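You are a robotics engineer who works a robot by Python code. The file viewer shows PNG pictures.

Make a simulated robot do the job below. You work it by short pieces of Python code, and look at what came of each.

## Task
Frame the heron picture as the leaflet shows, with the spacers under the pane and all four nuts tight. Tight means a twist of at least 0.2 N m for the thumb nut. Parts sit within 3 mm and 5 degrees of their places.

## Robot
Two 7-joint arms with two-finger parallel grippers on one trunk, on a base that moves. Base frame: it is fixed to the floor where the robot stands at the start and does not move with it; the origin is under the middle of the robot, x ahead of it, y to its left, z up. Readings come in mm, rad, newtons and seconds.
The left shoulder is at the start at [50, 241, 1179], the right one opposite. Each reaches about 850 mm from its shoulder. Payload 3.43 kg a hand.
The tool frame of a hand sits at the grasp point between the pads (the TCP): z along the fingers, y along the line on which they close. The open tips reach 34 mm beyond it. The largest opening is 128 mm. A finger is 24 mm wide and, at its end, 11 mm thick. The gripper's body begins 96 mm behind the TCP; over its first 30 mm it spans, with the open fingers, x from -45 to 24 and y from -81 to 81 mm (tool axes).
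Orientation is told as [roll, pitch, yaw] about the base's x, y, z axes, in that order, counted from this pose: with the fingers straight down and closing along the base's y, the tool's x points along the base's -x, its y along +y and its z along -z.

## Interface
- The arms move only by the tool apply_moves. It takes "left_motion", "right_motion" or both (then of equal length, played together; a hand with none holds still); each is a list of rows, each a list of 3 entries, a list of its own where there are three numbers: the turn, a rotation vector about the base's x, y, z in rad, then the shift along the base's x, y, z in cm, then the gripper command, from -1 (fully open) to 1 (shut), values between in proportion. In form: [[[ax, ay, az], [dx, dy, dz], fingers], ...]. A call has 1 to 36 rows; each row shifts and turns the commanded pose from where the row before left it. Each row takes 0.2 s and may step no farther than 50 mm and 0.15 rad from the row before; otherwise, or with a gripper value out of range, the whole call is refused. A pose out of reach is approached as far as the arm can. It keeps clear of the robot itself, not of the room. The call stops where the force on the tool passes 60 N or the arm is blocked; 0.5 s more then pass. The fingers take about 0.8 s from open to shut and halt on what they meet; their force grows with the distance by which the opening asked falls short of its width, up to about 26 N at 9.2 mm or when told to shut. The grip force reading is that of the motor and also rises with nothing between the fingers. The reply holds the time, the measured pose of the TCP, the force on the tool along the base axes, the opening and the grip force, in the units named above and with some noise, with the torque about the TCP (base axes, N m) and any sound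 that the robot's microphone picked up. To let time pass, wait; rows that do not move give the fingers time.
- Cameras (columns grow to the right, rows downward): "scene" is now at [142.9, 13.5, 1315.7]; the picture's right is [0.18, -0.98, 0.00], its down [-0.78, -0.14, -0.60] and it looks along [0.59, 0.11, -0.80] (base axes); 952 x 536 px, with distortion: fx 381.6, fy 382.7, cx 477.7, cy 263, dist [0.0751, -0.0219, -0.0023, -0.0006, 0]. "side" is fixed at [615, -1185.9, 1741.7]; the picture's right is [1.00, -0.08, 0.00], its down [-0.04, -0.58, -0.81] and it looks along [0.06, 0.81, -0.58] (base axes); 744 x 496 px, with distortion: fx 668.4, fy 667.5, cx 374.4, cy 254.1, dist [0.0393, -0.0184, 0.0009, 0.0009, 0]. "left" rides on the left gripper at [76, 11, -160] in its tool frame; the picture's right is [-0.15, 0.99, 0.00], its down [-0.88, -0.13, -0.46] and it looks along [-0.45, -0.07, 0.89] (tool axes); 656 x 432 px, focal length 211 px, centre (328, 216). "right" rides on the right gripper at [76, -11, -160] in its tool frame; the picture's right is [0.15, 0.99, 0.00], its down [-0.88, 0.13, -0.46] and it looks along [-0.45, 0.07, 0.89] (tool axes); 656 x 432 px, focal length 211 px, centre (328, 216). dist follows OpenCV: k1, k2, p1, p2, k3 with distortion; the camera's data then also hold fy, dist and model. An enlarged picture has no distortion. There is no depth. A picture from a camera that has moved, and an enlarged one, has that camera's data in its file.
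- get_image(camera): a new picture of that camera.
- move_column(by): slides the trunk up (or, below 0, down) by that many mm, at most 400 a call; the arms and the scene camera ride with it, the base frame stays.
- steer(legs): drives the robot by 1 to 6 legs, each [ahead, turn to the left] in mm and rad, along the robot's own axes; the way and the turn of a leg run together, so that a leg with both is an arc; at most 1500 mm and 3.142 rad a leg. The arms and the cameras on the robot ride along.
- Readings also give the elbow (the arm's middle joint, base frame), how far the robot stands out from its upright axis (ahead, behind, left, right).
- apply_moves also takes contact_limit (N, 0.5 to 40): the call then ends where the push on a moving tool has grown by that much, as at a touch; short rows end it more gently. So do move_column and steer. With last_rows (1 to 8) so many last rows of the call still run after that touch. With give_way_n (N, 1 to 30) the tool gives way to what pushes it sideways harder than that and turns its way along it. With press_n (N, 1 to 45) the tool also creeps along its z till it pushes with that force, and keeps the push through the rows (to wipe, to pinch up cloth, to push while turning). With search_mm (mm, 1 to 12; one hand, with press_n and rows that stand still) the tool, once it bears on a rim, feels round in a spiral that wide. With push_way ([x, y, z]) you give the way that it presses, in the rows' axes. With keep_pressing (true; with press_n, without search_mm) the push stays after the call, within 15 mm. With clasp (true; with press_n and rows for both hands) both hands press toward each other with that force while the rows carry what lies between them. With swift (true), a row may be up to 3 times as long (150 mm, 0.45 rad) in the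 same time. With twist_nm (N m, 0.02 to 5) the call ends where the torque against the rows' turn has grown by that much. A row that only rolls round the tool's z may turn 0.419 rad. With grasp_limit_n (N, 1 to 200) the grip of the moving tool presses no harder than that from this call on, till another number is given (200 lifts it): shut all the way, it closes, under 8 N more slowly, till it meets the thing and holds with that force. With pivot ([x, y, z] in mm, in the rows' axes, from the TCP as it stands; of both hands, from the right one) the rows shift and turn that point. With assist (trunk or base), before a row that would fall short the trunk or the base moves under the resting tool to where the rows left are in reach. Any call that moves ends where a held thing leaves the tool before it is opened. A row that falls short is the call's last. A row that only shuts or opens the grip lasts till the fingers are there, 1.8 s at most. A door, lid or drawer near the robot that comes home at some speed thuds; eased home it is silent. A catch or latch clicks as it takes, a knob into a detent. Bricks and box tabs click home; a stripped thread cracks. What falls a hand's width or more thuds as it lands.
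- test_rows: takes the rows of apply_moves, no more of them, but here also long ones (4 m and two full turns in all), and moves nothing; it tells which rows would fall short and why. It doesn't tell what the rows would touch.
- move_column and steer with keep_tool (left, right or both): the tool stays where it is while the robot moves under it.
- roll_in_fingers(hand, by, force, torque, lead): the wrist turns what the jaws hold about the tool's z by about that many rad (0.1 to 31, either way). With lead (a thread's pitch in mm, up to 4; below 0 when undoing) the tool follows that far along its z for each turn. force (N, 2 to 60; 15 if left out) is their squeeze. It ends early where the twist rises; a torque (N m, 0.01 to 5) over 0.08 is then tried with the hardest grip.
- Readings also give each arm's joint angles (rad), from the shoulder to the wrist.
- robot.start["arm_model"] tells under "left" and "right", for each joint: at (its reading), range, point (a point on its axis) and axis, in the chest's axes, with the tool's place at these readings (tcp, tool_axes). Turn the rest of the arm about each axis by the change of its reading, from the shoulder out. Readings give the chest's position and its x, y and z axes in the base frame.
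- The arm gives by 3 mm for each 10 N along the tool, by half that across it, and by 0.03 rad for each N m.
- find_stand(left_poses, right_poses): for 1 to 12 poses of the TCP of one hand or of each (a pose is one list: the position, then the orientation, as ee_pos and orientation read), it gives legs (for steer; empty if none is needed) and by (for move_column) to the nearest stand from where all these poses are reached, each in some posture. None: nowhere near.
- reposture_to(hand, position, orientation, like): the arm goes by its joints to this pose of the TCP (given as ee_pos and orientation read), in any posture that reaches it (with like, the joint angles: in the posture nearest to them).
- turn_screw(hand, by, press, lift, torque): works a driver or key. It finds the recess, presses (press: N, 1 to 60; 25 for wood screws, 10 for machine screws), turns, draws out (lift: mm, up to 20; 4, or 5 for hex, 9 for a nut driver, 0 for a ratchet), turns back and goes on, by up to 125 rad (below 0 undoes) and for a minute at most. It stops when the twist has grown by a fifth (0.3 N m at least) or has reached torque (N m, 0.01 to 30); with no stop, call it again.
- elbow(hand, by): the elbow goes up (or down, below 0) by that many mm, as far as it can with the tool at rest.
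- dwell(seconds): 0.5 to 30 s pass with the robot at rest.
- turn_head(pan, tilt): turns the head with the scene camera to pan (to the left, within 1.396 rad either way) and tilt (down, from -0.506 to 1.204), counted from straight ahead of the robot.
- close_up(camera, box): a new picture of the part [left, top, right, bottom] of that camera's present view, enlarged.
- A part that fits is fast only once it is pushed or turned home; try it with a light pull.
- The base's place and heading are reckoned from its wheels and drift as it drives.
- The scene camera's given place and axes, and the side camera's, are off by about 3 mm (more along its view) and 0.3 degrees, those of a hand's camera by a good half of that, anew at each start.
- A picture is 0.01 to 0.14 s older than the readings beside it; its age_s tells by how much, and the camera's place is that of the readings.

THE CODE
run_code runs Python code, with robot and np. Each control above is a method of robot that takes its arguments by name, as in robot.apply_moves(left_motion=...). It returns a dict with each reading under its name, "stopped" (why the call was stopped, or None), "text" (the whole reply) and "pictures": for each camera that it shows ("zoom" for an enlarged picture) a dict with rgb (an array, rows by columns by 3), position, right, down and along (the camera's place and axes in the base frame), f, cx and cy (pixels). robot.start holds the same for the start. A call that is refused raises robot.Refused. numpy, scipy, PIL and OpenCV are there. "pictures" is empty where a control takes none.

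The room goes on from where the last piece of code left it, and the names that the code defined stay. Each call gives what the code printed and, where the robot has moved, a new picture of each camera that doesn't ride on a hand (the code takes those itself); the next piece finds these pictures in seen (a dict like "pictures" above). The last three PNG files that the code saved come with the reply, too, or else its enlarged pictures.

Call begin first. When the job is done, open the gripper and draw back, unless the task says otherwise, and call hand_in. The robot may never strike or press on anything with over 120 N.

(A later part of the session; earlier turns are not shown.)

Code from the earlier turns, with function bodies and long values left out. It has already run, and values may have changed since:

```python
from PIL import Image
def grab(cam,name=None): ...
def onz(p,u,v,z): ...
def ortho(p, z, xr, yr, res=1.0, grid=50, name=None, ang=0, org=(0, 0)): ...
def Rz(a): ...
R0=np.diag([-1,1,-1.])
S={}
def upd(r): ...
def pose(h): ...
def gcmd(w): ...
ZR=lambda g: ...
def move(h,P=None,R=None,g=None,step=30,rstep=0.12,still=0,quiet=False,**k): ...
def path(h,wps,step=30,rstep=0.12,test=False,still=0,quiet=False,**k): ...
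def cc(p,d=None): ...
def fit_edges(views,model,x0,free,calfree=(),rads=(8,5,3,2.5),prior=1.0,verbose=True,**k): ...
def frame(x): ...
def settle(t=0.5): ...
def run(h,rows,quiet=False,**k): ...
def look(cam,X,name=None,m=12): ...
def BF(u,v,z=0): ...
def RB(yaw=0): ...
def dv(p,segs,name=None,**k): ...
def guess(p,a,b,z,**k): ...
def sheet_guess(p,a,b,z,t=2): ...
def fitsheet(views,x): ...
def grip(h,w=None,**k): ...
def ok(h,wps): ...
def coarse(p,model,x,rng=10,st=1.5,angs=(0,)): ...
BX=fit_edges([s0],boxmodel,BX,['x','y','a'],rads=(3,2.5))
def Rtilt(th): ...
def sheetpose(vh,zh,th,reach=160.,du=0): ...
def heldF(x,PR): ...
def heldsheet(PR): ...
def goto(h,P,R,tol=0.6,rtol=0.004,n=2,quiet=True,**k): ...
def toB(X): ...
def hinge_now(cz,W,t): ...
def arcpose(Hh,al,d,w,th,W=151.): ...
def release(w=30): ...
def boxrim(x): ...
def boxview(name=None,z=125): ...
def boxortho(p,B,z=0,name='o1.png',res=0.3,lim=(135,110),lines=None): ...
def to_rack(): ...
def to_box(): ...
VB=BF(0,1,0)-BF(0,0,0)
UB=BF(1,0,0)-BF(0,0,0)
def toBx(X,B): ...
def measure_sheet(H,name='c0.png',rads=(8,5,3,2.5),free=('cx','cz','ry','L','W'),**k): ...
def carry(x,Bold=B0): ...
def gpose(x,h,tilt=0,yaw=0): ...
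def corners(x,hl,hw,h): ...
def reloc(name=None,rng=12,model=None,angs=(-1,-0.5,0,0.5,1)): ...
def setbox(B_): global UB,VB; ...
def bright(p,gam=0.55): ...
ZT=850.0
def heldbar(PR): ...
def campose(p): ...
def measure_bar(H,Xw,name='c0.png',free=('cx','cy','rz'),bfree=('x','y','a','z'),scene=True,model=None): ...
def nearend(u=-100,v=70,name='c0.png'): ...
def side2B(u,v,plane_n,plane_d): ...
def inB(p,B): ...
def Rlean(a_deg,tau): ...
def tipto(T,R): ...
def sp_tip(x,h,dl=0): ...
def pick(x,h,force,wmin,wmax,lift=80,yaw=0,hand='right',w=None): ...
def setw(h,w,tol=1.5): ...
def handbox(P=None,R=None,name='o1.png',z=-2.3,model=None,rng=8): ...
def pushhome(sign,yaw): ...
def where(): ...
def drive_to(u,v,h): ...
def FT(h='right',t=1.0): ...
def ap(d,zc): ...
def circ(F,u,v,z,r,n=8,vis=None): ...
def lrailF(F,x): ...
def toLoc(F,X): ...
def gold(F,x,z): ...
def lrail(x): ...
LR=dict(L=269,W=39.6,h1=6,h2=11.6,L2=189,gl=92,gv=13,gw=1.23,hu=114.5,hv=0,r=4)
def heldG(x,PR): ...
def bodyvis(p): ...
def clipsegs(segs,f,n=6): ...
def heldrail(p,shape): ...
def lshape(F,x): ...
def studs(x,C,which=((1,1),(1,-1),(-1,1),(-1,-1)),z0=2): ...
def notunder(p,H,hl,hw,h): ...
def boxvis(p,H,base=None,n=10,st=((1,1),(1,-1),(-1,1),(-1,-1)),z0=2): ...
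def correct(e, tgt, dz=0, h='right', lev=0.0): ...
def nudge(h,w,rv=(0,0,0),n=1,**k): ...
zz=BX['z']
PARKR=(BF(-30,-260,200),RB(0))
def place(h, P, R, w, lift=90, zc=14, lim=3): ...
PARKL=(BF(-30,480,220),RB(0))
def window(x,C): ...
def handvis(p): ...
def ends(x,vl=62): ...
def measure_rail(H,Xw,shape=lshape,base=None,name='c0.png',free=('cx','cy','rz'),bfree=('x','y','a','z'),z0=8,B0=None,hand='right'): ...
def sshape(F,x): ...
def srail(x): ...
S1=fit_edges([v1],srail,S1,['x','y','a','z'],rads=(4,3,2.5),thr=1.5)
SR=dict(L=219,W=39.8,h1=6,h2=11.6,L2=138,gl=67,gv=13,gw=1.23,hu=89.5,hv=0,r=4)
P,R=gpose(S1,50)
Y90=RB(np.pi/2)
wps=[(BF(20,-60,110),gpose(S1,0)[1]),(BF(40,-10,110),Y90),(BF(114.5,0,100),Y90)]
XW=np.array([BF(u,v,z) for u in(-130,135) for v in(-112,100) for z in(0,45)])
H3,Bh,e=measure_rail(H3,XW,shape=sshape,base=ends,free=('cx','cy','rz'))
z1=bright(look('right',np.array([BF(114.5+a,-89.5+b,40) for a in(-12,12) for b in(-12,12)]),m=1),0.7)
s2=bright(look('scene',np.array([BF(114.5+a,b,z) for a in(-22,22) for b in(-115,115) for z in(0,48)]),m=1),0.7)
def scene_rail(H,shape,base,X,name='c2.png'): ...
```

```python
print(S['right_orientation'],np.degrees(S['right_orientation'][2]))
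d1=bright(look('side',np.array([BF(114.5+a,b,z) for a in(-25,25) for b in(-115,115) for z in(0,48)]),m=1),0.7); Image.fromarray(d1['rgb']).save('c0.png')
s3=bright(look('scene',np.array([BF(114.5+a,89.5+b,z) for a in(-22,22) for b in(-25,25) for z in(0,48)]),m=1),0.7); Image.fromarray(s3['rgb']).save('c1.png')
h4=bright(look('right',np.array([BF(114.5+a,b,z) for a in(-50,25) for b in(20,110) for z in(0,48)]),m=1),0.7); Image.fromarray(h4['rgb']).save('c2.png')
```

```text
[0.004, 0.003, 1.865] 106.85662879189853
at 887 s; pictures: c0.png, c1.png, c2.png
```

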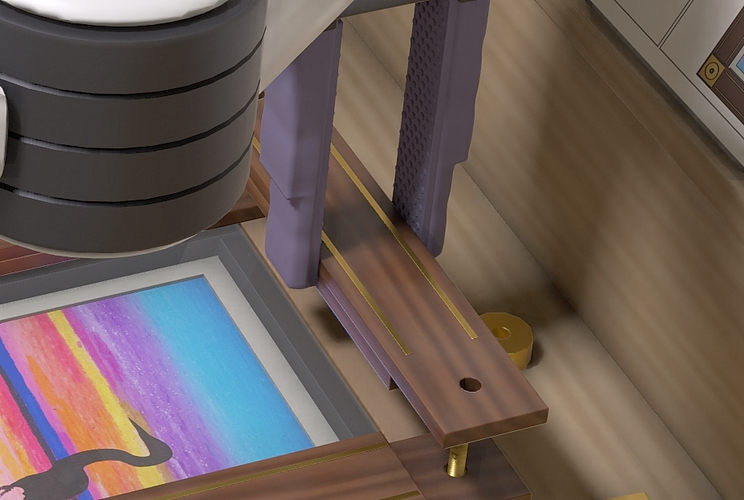

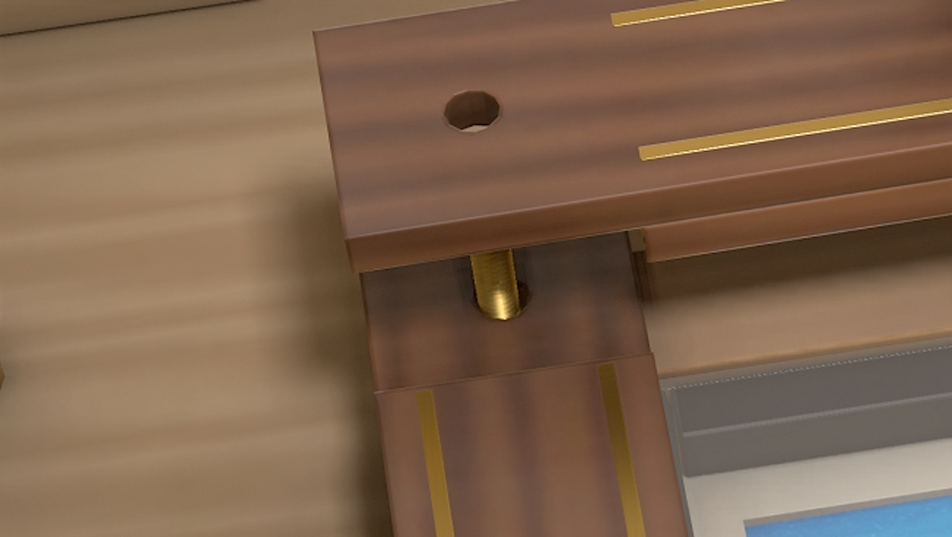

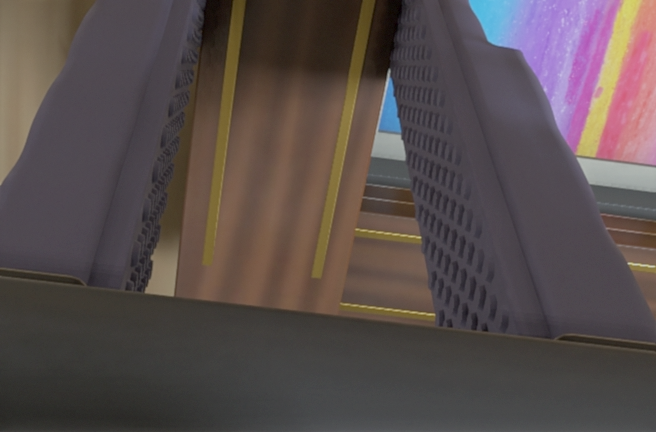

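```python
nudge('right',UB*0.3+VB*0.6+[0,0,-3],rv=(0,0,np.radians(-0.35)),quiet=True); print(*FT(t=0.5),toB(pose('right')[0]))
z1=bright(look('right',np.array([BF(114.5+a,-89.5+b,40) for a in(-12,12) for b in(-12,12)]),m=1),0.7); Image.fromarray(z1['rgb']).save('c0.png')
r=nudge('right',[0,0,-14],n=14,contact_limit=3); print(*FT(t=0.5)); print(toB(pose('right')[0])-[0,0,35.5])
s2=bright(look('scene',np.array([BF(114.5+a,b,z) for a in(-22,22) for b in(-115,115) for z in(0,48)]),m=1),0.7); Image.fromarray(s2['rgb']).save('c2.png')
```

```text
[-0.09 -0.03 -0.48] [-0.01  0.03  0.01] [114.64  -1.24  67.7 ]
t 891.4 stop: None | pos [880.0, -186.6, 930.6] ori [0.004, 0.003, 1.865] F [-0.6, 0.3, -0.4] T [-0.02, 0.0, -0.05] open 39.2 gf 20.8
[-0.42  0.31 -0.68] [ 0.02  0.04 -0.01]
[115.35   0.01  16.7 ]
at 892 s; pictures: scene, side, c0.png, c2.png
```

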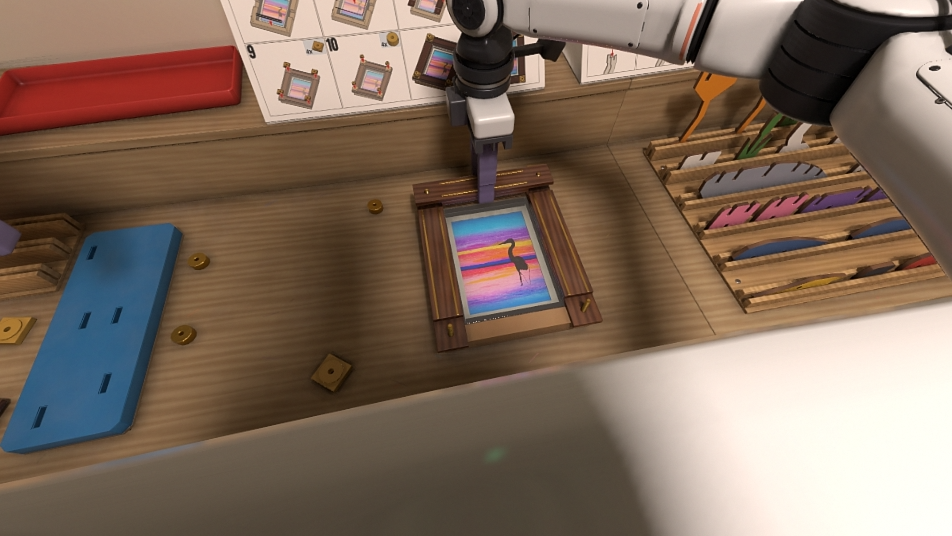

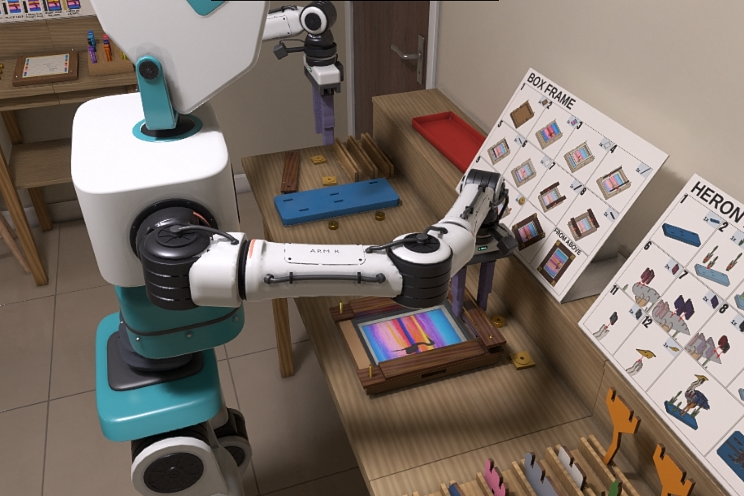

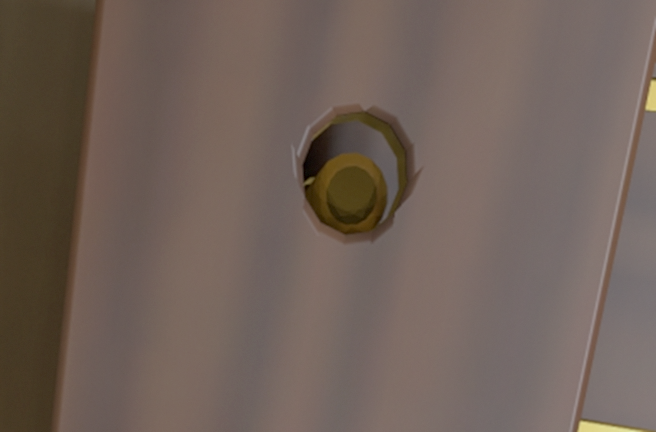

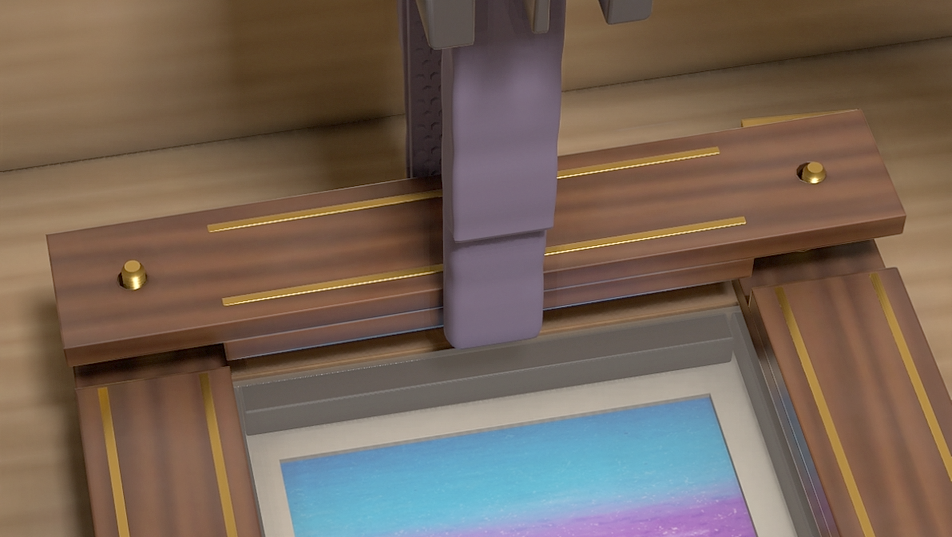

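```python
r=nudge('right',[0,0,-21],n=21,contact_limit=4); print(*FT(t=0.5)); print(toB(pose('right')[0])-[0,0,35.5])
s2=bright(look('scene',np.array([BF(114.5+a,b,z) for a in(-22,22) for b in(-115,115) for z in(0,40)]),m=1),0.7); Image.fromarray(s2['rgb']).save('c2.png')
z1=bright(look('right',np.array([BF(114.5+a,-89.5+b,20) for a in(-32,24) for b in(-24,24)]),m=1),0.7); Image.fromarray(z1['rgb']).save('c0.png')
d1=bright(look('side',np.array([BF(114.5+a,b,z) for a in(-45,25) for b in(-115,-15) for z in(0,38)]),m=1),0.7); Image.fromarray(d1['rgb']).save('c1.png')
```

```text
>> ["stopped in row 16 (right hand): the force on the tool changed by as much as was asked; the commanded pose now lies on the row's line, as far along as the tool got"]
t 895.6 stop: stopped in row 16 (right hand): the force on the tool changed by as much as was asked; the commanded pose now lies on the row's line, as far along as the tool got | pos [879.8, -187.1, 918.3] ori [0.004, -0.001, 1.867] F [0.8, 0.3, 0.5] T [-0.05, 0.01, -0.05] open 39.2 gf 20.6
[-0.    0.46  0.23] [ 0.01 -0.   -0.01]
[115.07  -0.53   4.4 ]
at 896 s; pictures: scene, side, c2.png, c0.png, c1.png
```

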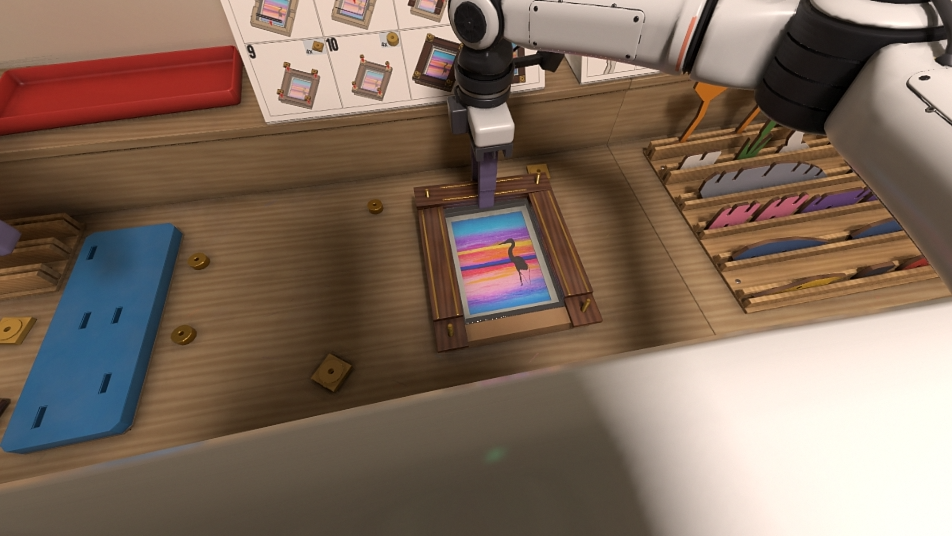

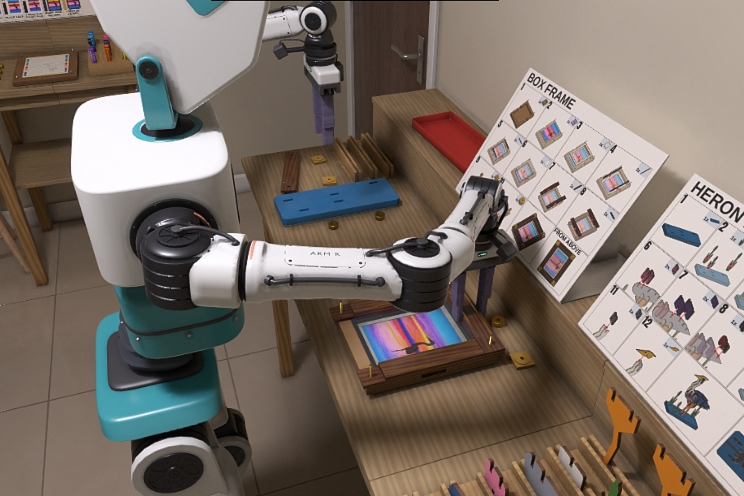

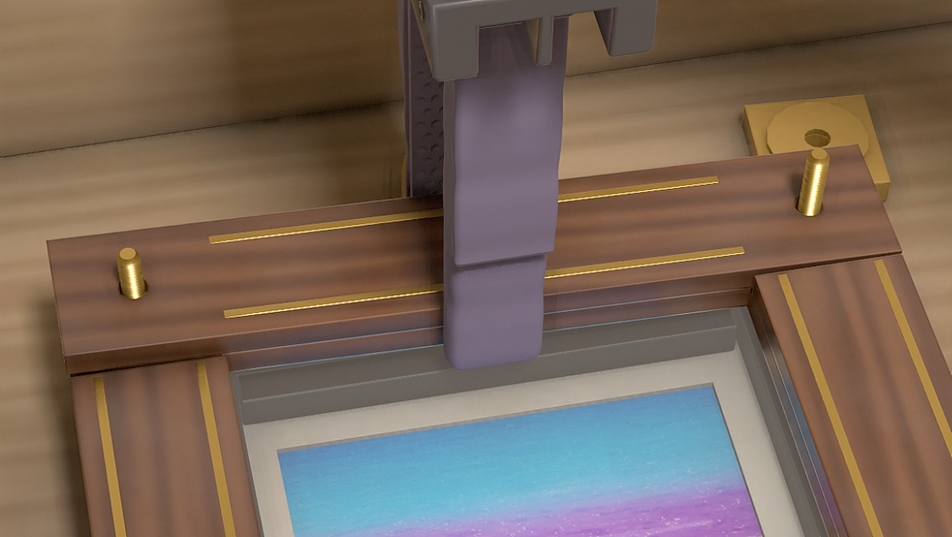

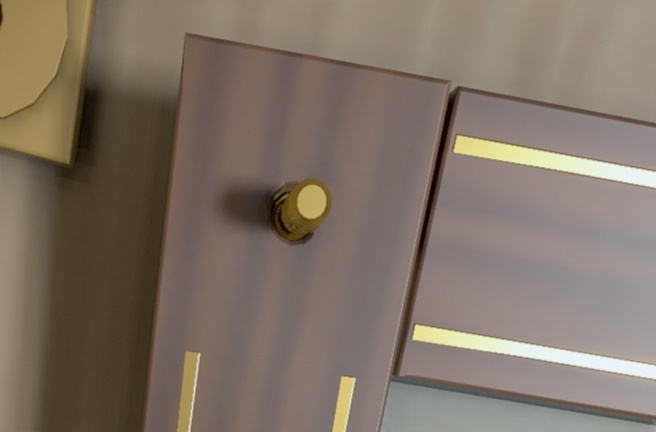

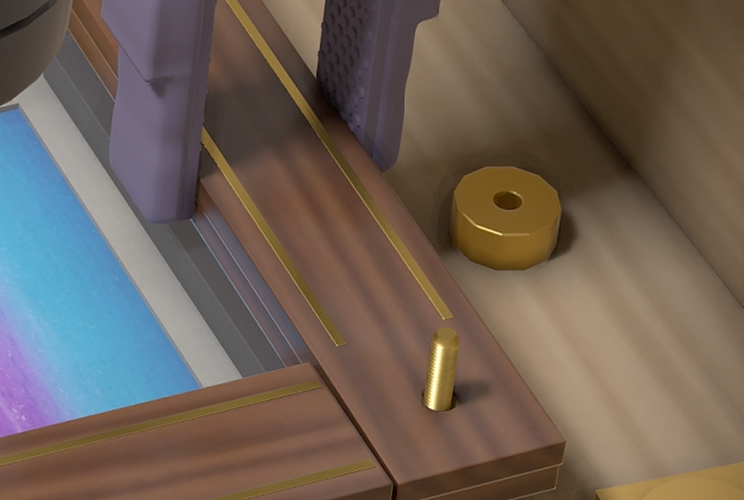

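```python
r=nudge('right',-VB*1.2+UB*0.3,n=6,contact_limit=4); print(*FT(t=0.5),toB(pose('right')[0]))
r=nudge('right',[0,0,-5],n=10,contact_limit=4); print(*FT(t=0.5)); print(toB(pose('right')[0])-[0,0,35.5])
s2=bright(look('scene',np.array([BF(114.5+a,b,z) for a in(-22,22) for b in(-115,115) for z in(0,40)]),m=1),0.7); Image.fromarray(s2['rgb']).save('c2.png')
s3=bright(look('scene',np.array([BF(104.5+a,89.5+b,z) for a in(-22,22) for b in(-30,25) for z in(0,30)]),m=1),0.7); Image.fromarray(s3['rgb']).save('c1.png')
z1=bright(look('right',np.array([BF(114.5+a,-89.5+b,20) for a in(-32,24) for b in(-24,24)]),m=1),0.7); Image.fromarray(z1['rgb']).save('c0.png')
```

```text
t 897.5 stop: None | pos [879.6, -187.9, 918.4] ori [0.004, -0.001, 1.867] F [0.5, 0.6, -0.9] T [-0.05, -0.02, -0.04] open 39.2 gf 20.8
[ 0.03  0.11 -0.28] [-0.01  0.03 -0.01] [114.64  -1.24  40.  ]
t 900.2 stop: None | pos [879.3, -187.9, 913.4] ori [0.001, 0.004, 1.868] F [0.7, 1.0, 2.0] T [-0.17, -0.08, -0.01] open 39.2 gf 20.9
[0.42 0.37 1.57] [-0.16 -0.   -0.02]
[114.36  -1.15  -0.5 ]
at 901 s; pictures: scene, side, c2.png, c1.png, c0.png
```

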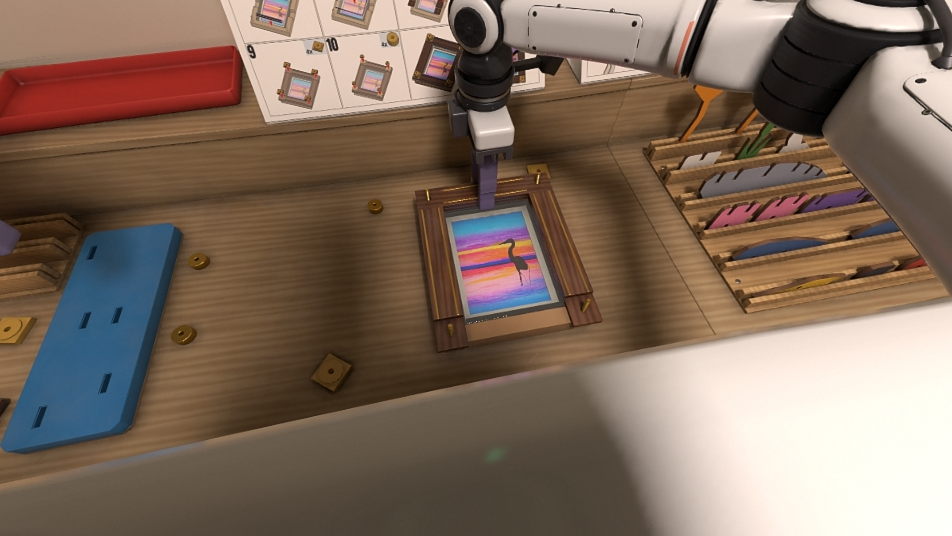

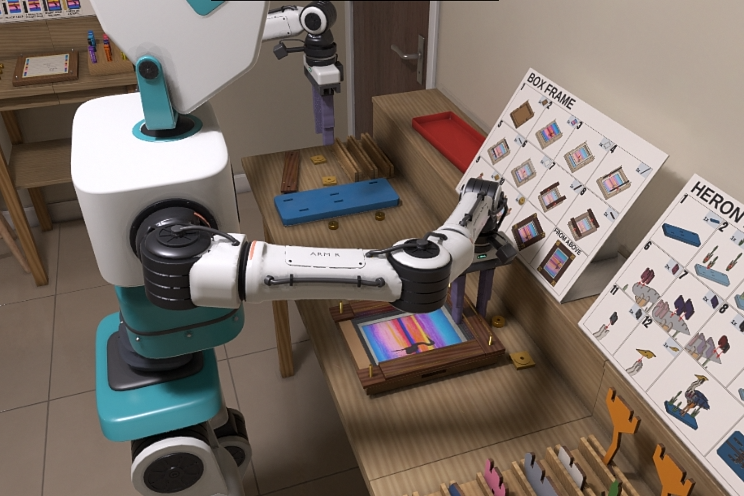

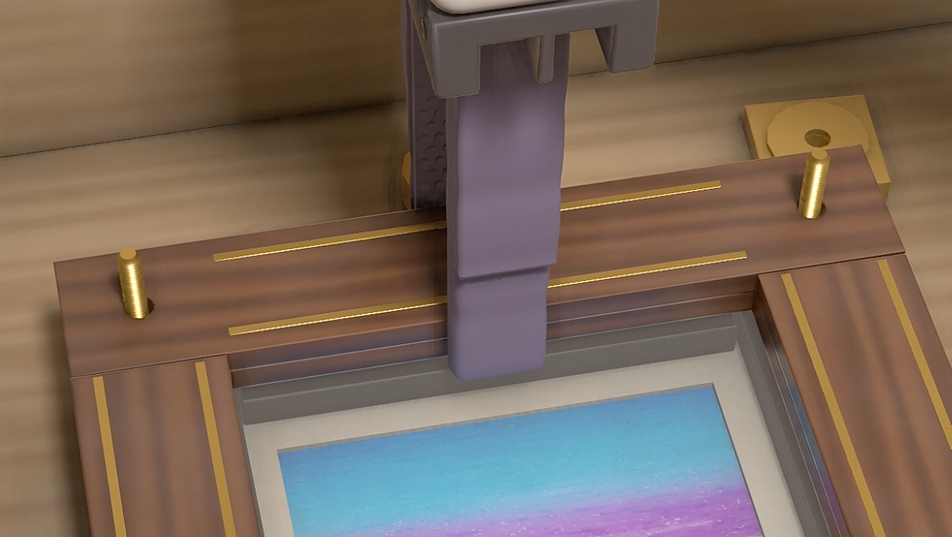

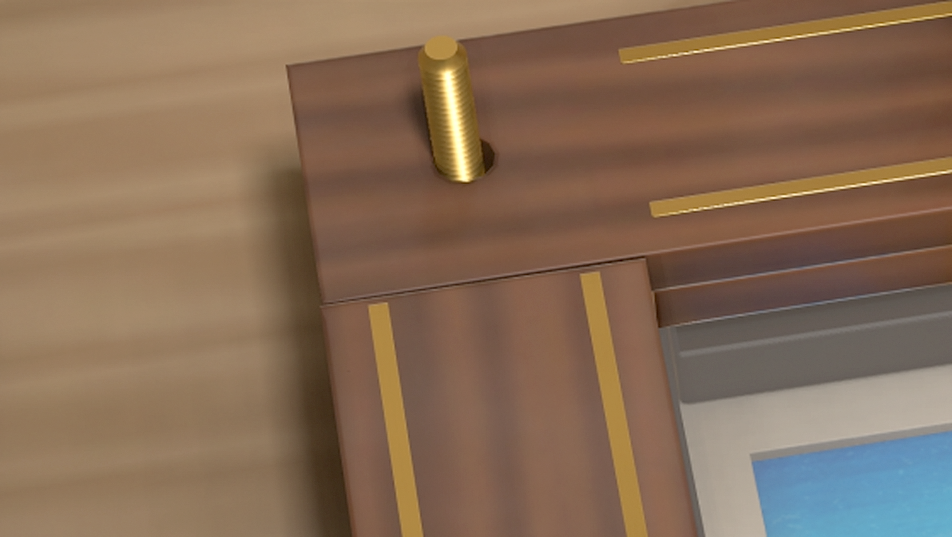

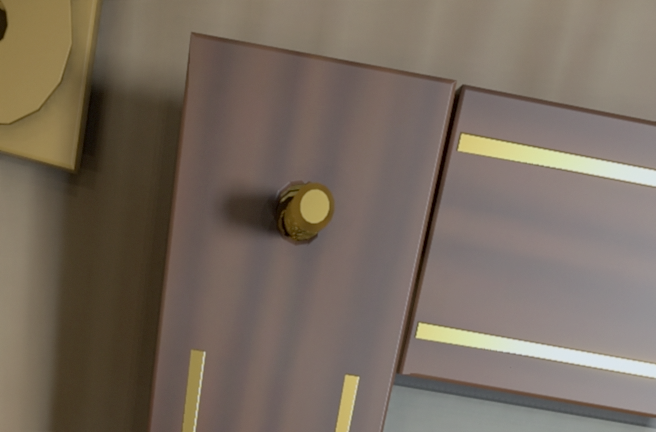

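```python
nudge('right',[0,0,0.4],quiet=True)
run('right',[ZR(gcmd(w)) for w in(42,45,48,50)],quiet=True,grasp_limit_n=200); r=settle(); print(r['right_opening'],r['right_mean force'])
if r['right_opening']>46:
    nudge('right',[0,0,20],n=5,quiet=True); nudge('right',[0,0,70],n=4,quiet=True); r=settle()
    wps=[(BF(40,-40,150),Y90),(BF(0,-150,190),RB(0.3)),PARKR]
    if ok('right',wps): path('right',wps,step=25,quiet=True)
wps=[(BF(-20,700,170),RB(0))]
if ok('left',wps):
    goto('left',*wps[0],n=0,step=25)
    vl=bright(look('left',np.array([BF(u,v,-28) for u in(-150,60) for v in(590,870)]),m=4),0.7); Image.fromarray(vl['rgb']).save('c0.png')
    ortho(cc(vl),ZT+10,(-190,110),(560,900),res=0.5,grid=50,name='c1.png',ang=np.radians(BX['a']),org=(BX['x'],BX['y']))
    print(S['left_joint angles'],toB(S['left_elbow']))
```

```text
50.5 [-0.31, -0.16, -0.07]
[1.707, 1.4, -1.52, 1.309, 1.543, -1.752, -0.091] [-312.38  651.59  348.8 ]
at 914 s; pictures: scene, side, c0.png, c1.png
```

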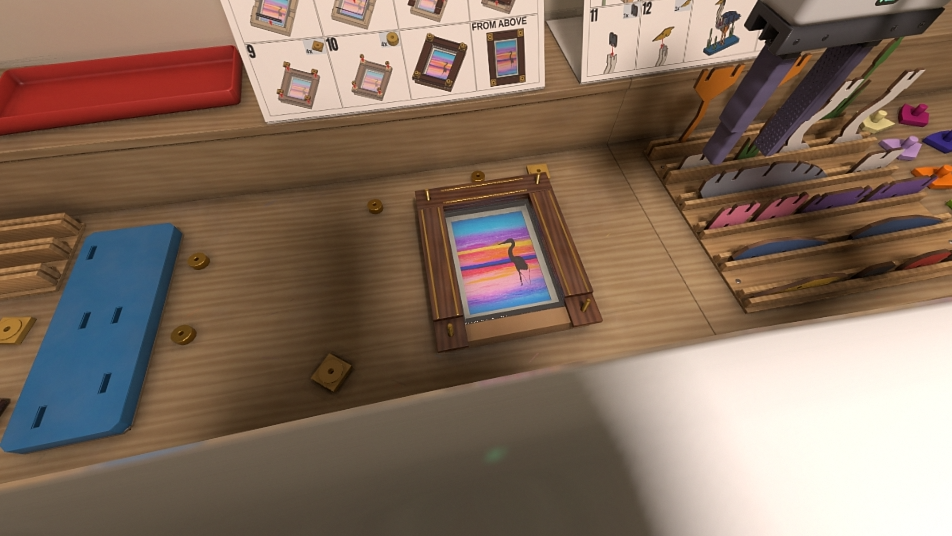

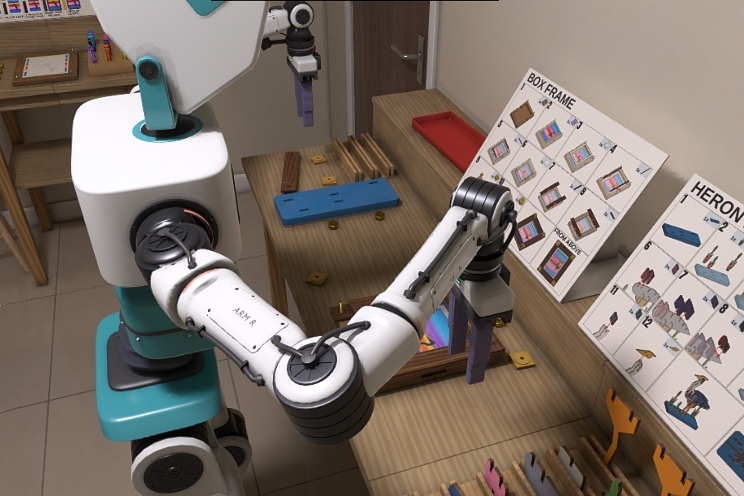

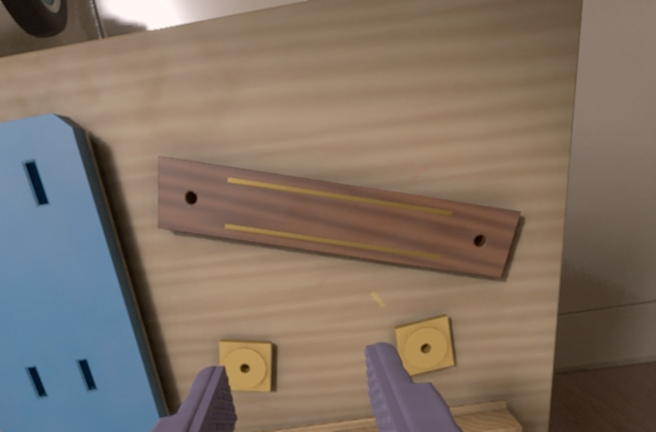

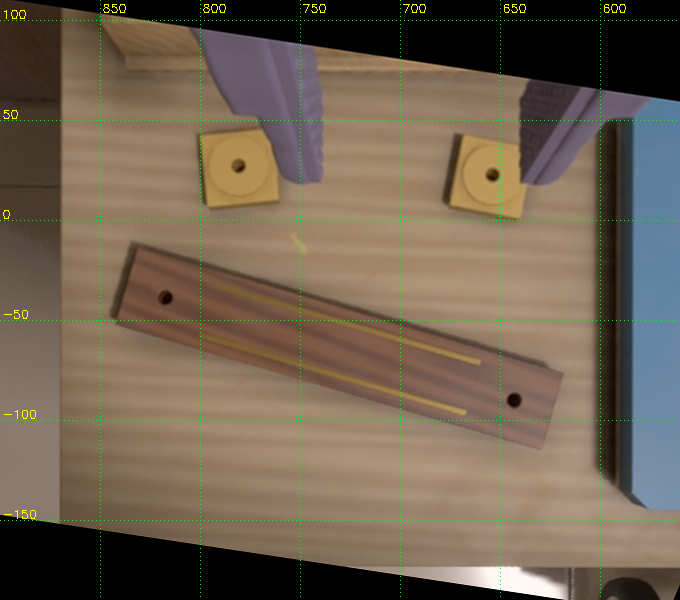

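```python
S2=guess(vl,(191,197),(479,241),ZT+12); S2.update(SR)
S2=fit_edges([vl],srail,S2,['x','y','a','z'],rads=(4,3,2.5),thr=1.5); S2['z']=ZT
Pv=frame(S2)(30,0,150); Rv=Rz(np.radians(S2['a']))@R0
STG=(BF(0,190,ZT-BX['z']+34+3),RB(0))
if ok('left',[(Pv,Rv),gpose(S2,3),gpose(S2,100),(BF(-20,450,106),RB(0.6)),(STG[0]+[0,0,97],STG[1]),STG]):
    goto('left',Pv,Rv,n=0,step=25); setw('left',58)
    v2=bright(look('left',corners(S2,115,25,12),m=8),0.7)
    S2b=coarse(v2,srail,S2,rng=5,st=1,angs=(-0.5,0,0.5)); S2b=fit_edges([v2],srail,S2b,['x','y','a','z'],rads=(4,3,2.5),thr=1.5)
    dv(v2,srail(S2b),'c0.png',scale=1)
    if np.hypot(S2b['x']-S2['x'],S2b['y']-S2['y'])<5:
        S2.update({k:(S2[k]+S2b[k])/2 for k in 'xya'})
        goto('left',*gpose(S2,50),n=0,step=20)
        good=pick(S2,3.0,22,36,41,lift=97,hand='left'); print(good)
        if good:
            path('left',[(BF(-20,450,106),RB(0.6)),(STG[0]+[0,0,97],STG[1])],step=20,rstep=0.1,quiet=True)
            if S['left_opening']>36: place('left',*STG,54,lift=110)
```

```text
{'x': np.float64(491.12), 'y': np.float64(457.05), 'a': np.float64(90.76), 'z': np.float64(853.1)} n 296 med [0.27] {}
{'x': np.float64(491.4), 'y': np.float64(455.13), 'a': np.float64(90.79), 'z': np.float64(851.6)} n 275 med [0.16] {}
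tip h 3.2999999999999545
grip 39.6 20.9 [0.12, 0.12, 0.15]
lifted 39.6 [-0.06, 0.28, -0.7]
True
  >> ["stopped in row 13 (left hand): the force on the tool changed by as much as was asked; the commanded pose now lies on the row's line, as far along as the tool got"]
t 941.2 stop: stopped in row 13 (left hand): the force on the tool changed by as much as was asked; the commanded pose now lies on the row's line, as far along as the tool got | pos [711.8, -40.2, 888.8] ori [0.002, 0.004, 0.305] F [0.6, 0.5, 1.4] T [-0.07, 0.06, 0.0] open 39.6 gf 20.9
tip h 4.7999999999999545 [-0.05, -0.22, 0.58]
at 946 s; pictures: scene, side, c0.png
```

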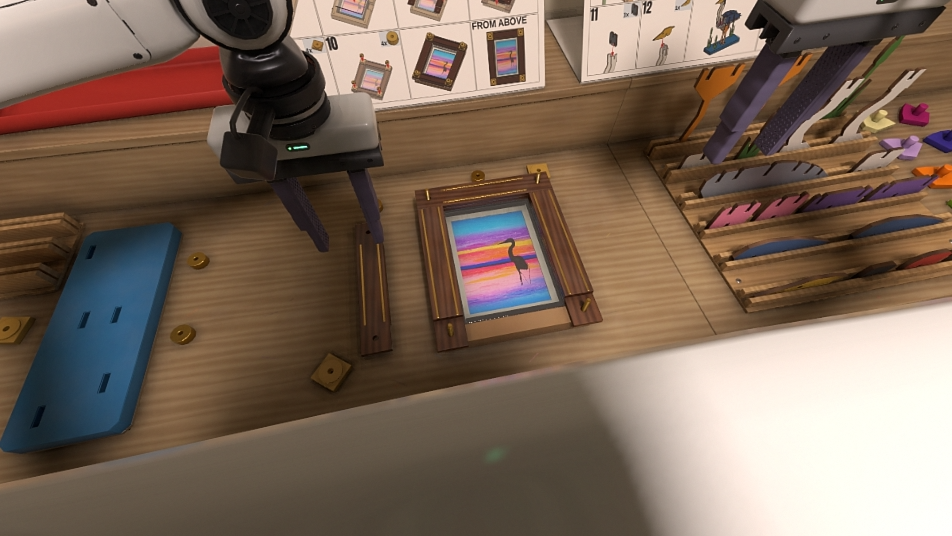

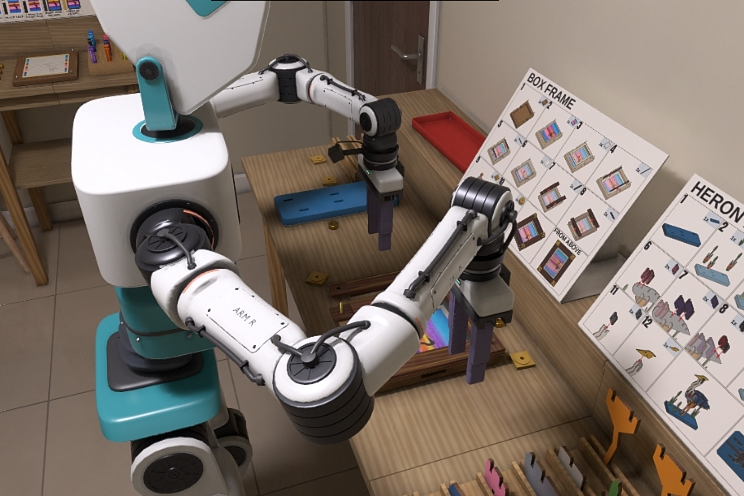

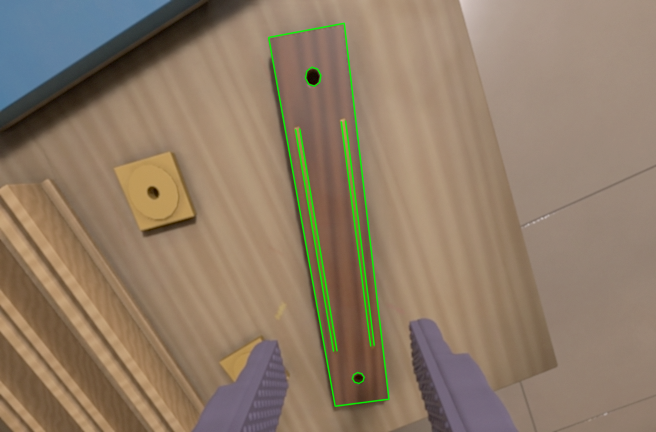

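```python
if ok('left',[PARKL]): move('left',*PARKL,step=30,quiet=True)
X=BF(0,190,0); S2.update(x=X[0],y=X[1],a=BX['a'],z=ZT)
Pv=frame(S2)(30,0,150); Rv=RB(0)
if ok('right',[(BF(-20,0,130),RB(0)),(Pv,Rv)]):
    path('right',[(BF(-20,0,130),RB(0))],step=25,quiet=True); setw('right',58); settle()
    q=bright(look('right',np.array([BF(u,v,z) for u in(-138,-60) for v in(-112,112) for z in(0,34)]),m=4),0.7); q['nomask']=1; C=cc(q)['position']
    Bq=fit_edges([q],lambda b:ends(b)[2:]+window(b,C)+studs(b,C,((-1,1),(-1,-1)),z0=8),BX,['x','y','a','z'],rads=(5,3,2.5),thr=1.2,sp=4)
    for j in(1,-1):
        X=frame(Bq)(0,j*89.5,0); Lx=dict(LR,x=X[0],y=X[1],z=X[2],a=Bq['a'],L2=188)
        mm=lambda x:[s for s in lrail(x) if np.linalg.norm(s[0]-s[1])>10]
        Lx=fit_edges([q],mm,Lx,['x','y','a'],rads=(4,3,2.5),thr=1.2,sp=3); print(j,toBx(frame(Lx)(-114.5,0,0),Bq))
    Image.fromarray(q['rgb']).save('c1.png')
    goto('right',Pv,Rv,n=0,step=25)
    v1=bright(look('right',corners(S2,115,25,18),m=6),0.7)
    S2=coarse(v1,srail,S2,rng=6,st=1,angs=(-1,-0.5,0,0.5,1)); S2=fit_edges([v1],srail,S2,['x','y','a','z'],rads=(4,3,2.5),thr=1.5)
    dv(v1,srail(S2),'c0.png',scale=1); print(toB(frame(S2)(0,0,0)))
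```

```text
{'x': np.float64(769.22), 'y': np.float64(-220.84), 'a': np.float64(17.28), 'z': np.float64(879.88)} n 249 med [0.53] {}
{'x': np.float64(742.77), 'y': np.float64(-134.35), 'a': np.float64(17.43)} n 215 med [0.28] {}
1 [-114.07   90.13    0.  ]
{'x': np.float64(795.89), 'y': np.float64(-306.95), 'a': np.float64(16.72)} n 270 med [0.26] {}
-1 [-114.6   -89.02    0.  ]
{'x': np.float64(713.66), 'y': np.float64(-38.45), 'a': np.float64(17.82), 'z': np.float64(850.68)} n 318 med [0.27] {}
[  0.56 190.74 -27.72]
at 955 s; pictures: scene, side, c1.png, c0.png
```

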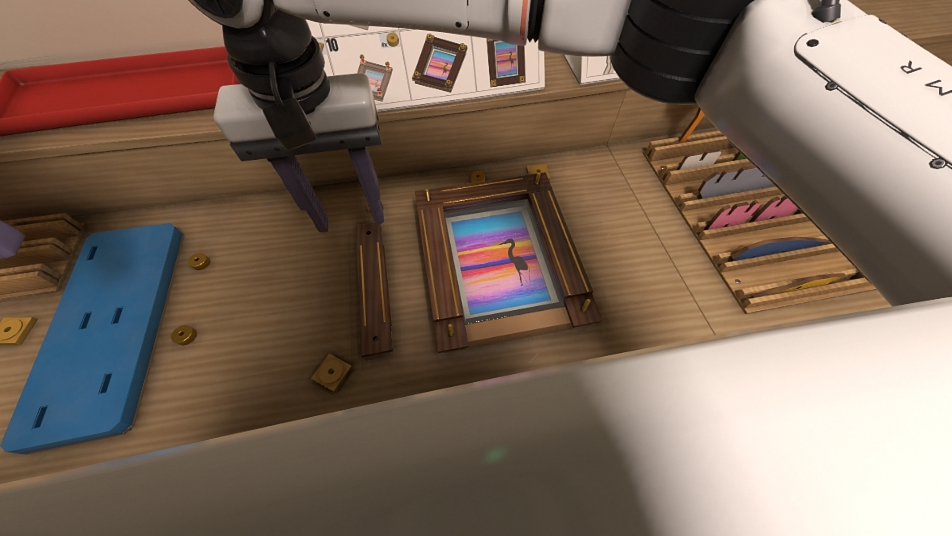

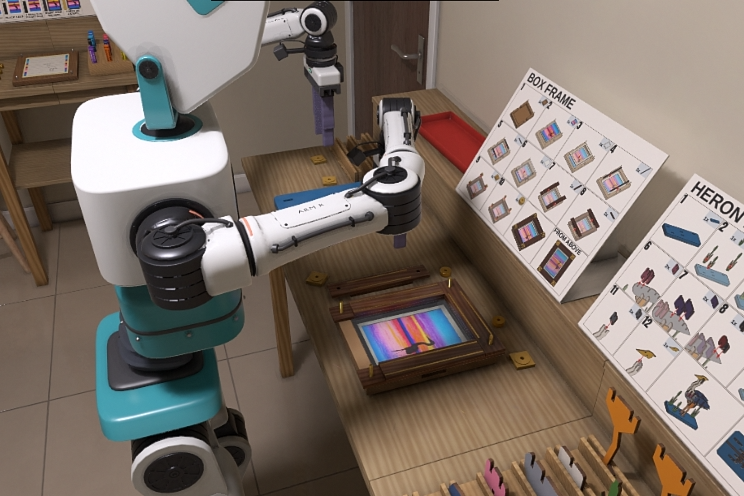

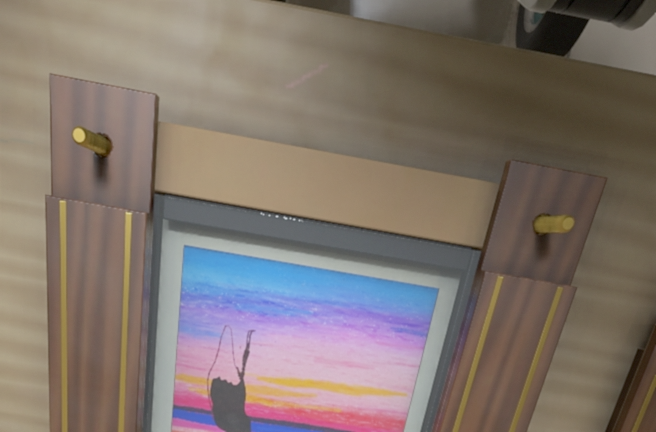

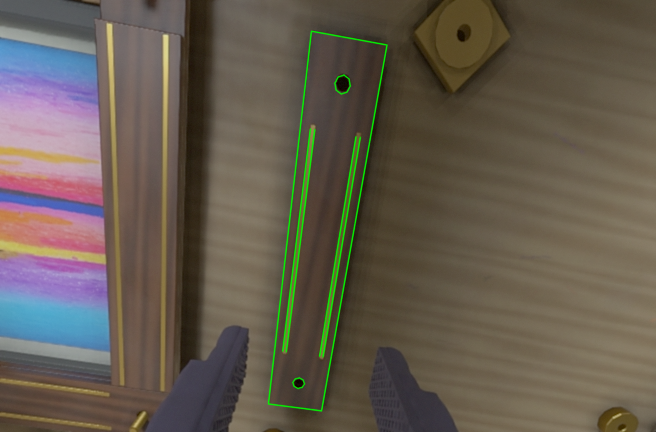

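```python
P,R=gpose(S2,50)
wps=[(BF(-20,60,110),RB(0.3)),(BF(-60,0,110),Y90),(BF(-114.5,0,100),Y90)]
if ok('right',[(P,R),gpose(S2,3),gpose(S2,105)]+wps+[(BF(-114.5,0,34),Y90)]):
    goto('right',P,R,n=0,step=20)
    good=pick(S2,3.0,22,36,41,lift=102); print(good)
    if good:
        path('right',wps,step=15,rstep=0.1,quiet=True); r=settle(); print(r['right_opening'],r['right_mean force'],toB(pose('right')[0]))
        nudge('right',[0,0,-30],n=6,quiet=True); settle()
        XW=np.array([BF(u,v,z) for u in(-135,100) for v in(-112,100) for z in(0,45)])
        H4=dict(SR,cx=0,cy=0.65,cz=36.5,rx=0,ry=0,rz=-0.17)
        H4,Bh,e=measure_rail(H4,XW,shape=sshape,base=lambda b:[],free=('cx','cy','rz'),z0=14)
        z1=bright(look('right',np.array([BF(-114.5+a,-89.5+b,40) for a in(-12,12) for b in(-12,12)]),m=1),0.7); Image.fromarray(z1['rgb']).save('c1.png')
        s2=bright(look('scene',np.array([BF(-114.5+a,b,z) for a in(-22,22) for b in(-115,115) for z in(0,48)]),m=1),0.7); Image.fromarray(s2['rgb']).save('c2.png')
        print(S['right_orientation'],S['right_joint angles'])
```

```text
tip h 3.6000000000000227
grip 39.4 20.2 [0.01, 0.46, 0.49]
lifted 39.4 [-0.17, -0.22, -0.67]
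True
39.4 [0.08, 0.15, -0.7] [-115.21    0.49   99.7 ]
{'cx': np.float64(0.54), 'cy': np.float64(0.8), 'rz': np.float64(0.09)} n 452 med [0.26] {}
{'x': np.float64(769.97), 'y': np.float64(-220.81), 'a': np.float64(17.27), 'z': np.float64(878.88)} n 148 med [0.11] {}
holes [-114.76  -90.02   33.16] [-114.48   88.98   33.37]
[0.007, -0.002, 1.873] [1.541, 0.63, -1.662, 2.218, 1.491, -1.497, 0.016]
at 976 s; pictures: scene, side, c0.png, c1.png, c2.png
```

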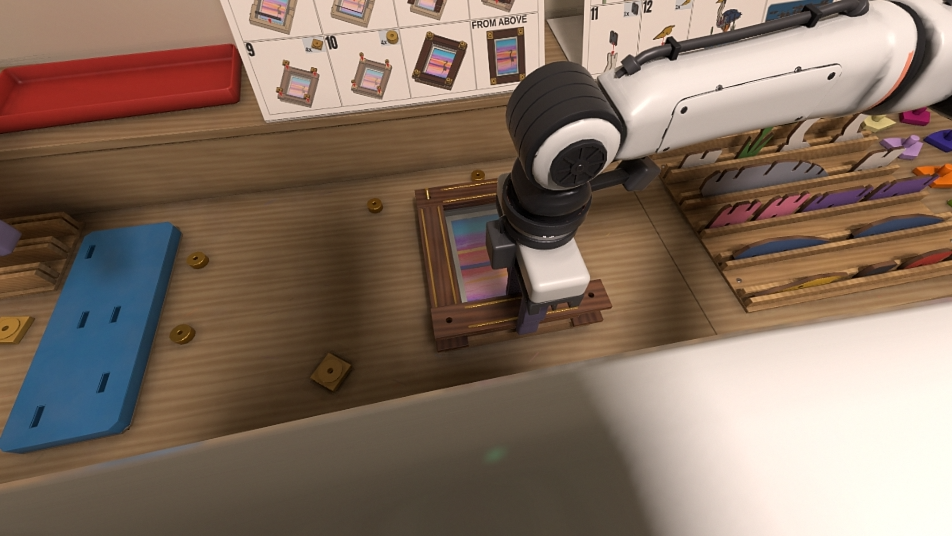

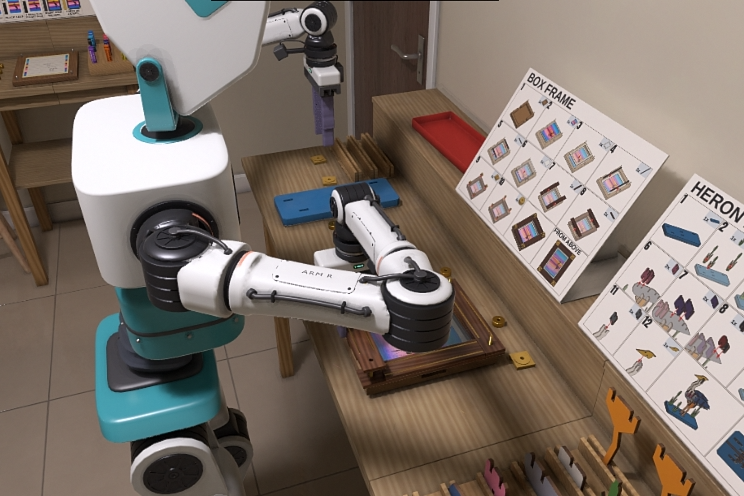

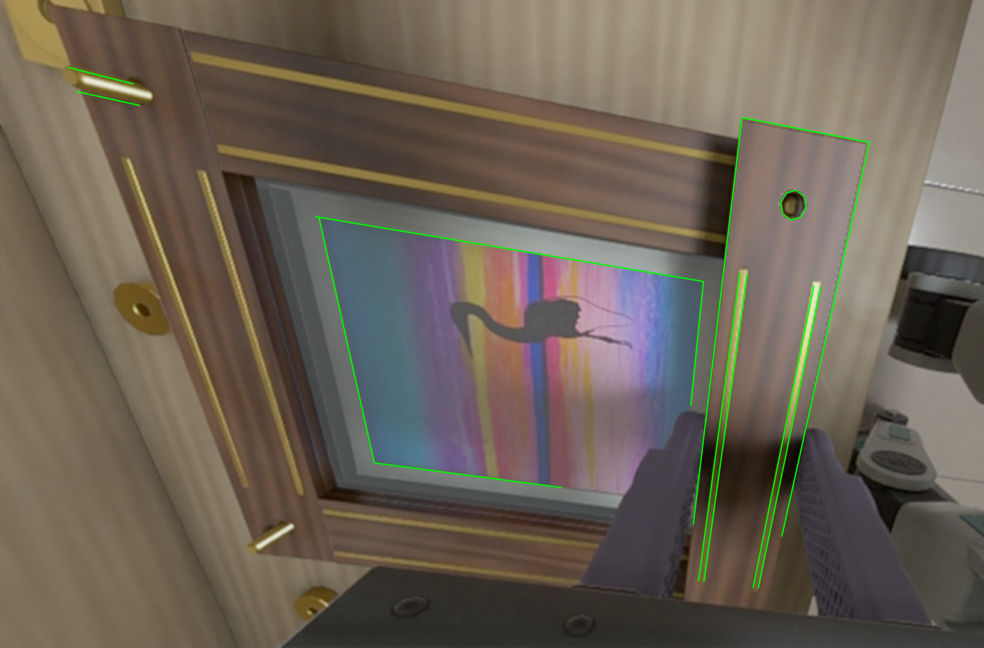

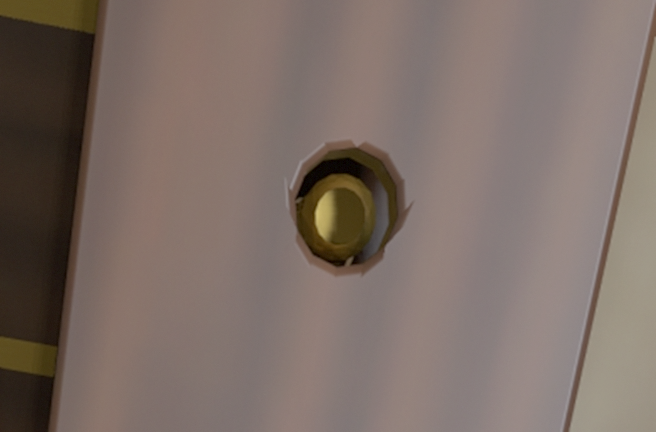

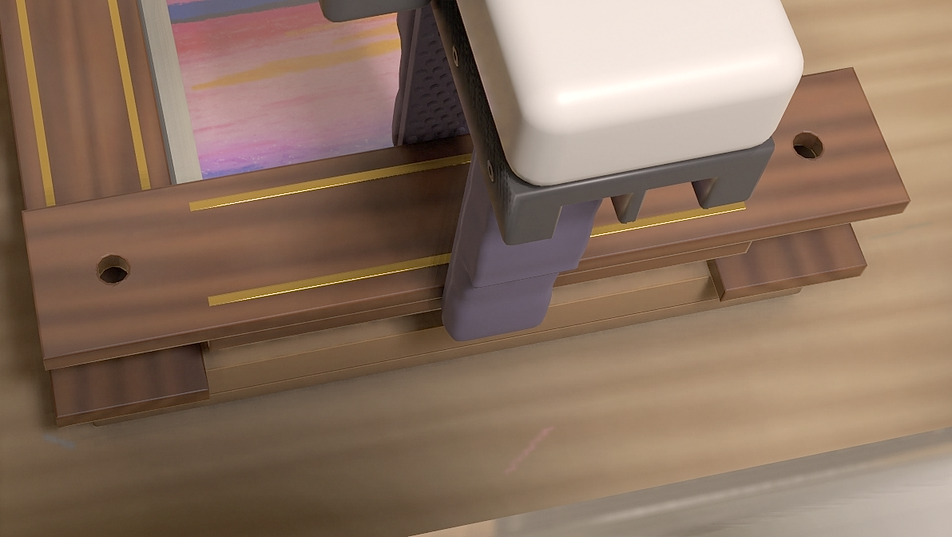

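```python
print('direct',toB(onz(cc(z1),346,208,zz+45))-toB(onz(cc(z1),338,216,zz+34)))
nudge('right',VB*0.6+[0,0,-2],quiet=True); print(*FT(t=0.5),toB(pose('right')[0]))
r=nudge('right',[0,0,-14],n=14,contact_limit=3); print(*FT(t=0.5)); print(toB(pose('right')[0])-[0,0,36.5])
if not r['stopped']:
    r=nudge('right',[0,0,-20],n=20,contact_limit=4); print(*FT(t=0.5)); print(toB(pose('right')[0])-[0,0,36.5])
s2=bright(look('scene',np.array([BF(-114.5+a,b,z) for a in(-22,32) for b in(-115,115) for z in(0,38)]),m=1),0.7); Image.fromarray(s2['rgb']).save('c2.png')
z1=bright(look('right',np.array([BF(-114.5+a,-89.5+b,20) for a in(-24,32) for b in(-24,24)]),m=1),0.7); Image.fromarray(z1['rgb']).save('c0.png')
```

```text
direct [ 0.29  0.1  11.  ]
[-0.44 -0.3  -0.58] [ 0.01  0.04 -0.03] [-113.65    1.47   66.9 ]
t 979.7 stop: None | pos [658.4, -253.8, 932.5] ori [0.006, 0.002, 1.871] F [-0.3, -2.6, -0.3] T [-0.05, 0.02, -0.02] open 39.4 gf 20.6
[-0.39 -2.17 -0.22] [-0.09  0.04  0.  ]
[-116.15    1.51   17.6 ]
  >> ["stopped in row 5 (right hand): the force on the tool changed by as much as was asked; the commanded pose now lies on the row's line, as far along as the tool got"]
t 981.8 stop: stopped in row 5 (right hand): the force on the tool changed by as much as was asked; the commanded pose now lies on the row's line, as far along as the tool got | pos [658.5, -253.7, 929.5] ori [0.003, -0.007, 1.872] F [-0.1, -0.4, -0.2] T [0.03, 0.02, 0.0] open 39.4 gf 20.2
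[ 0.08 -0.29 -0.46] [ 0.02 -0.02  0.03]
[-115.93    1.55   14.6 ]
at 982 s; pictures: scene, side, c2.png, c0.png
```

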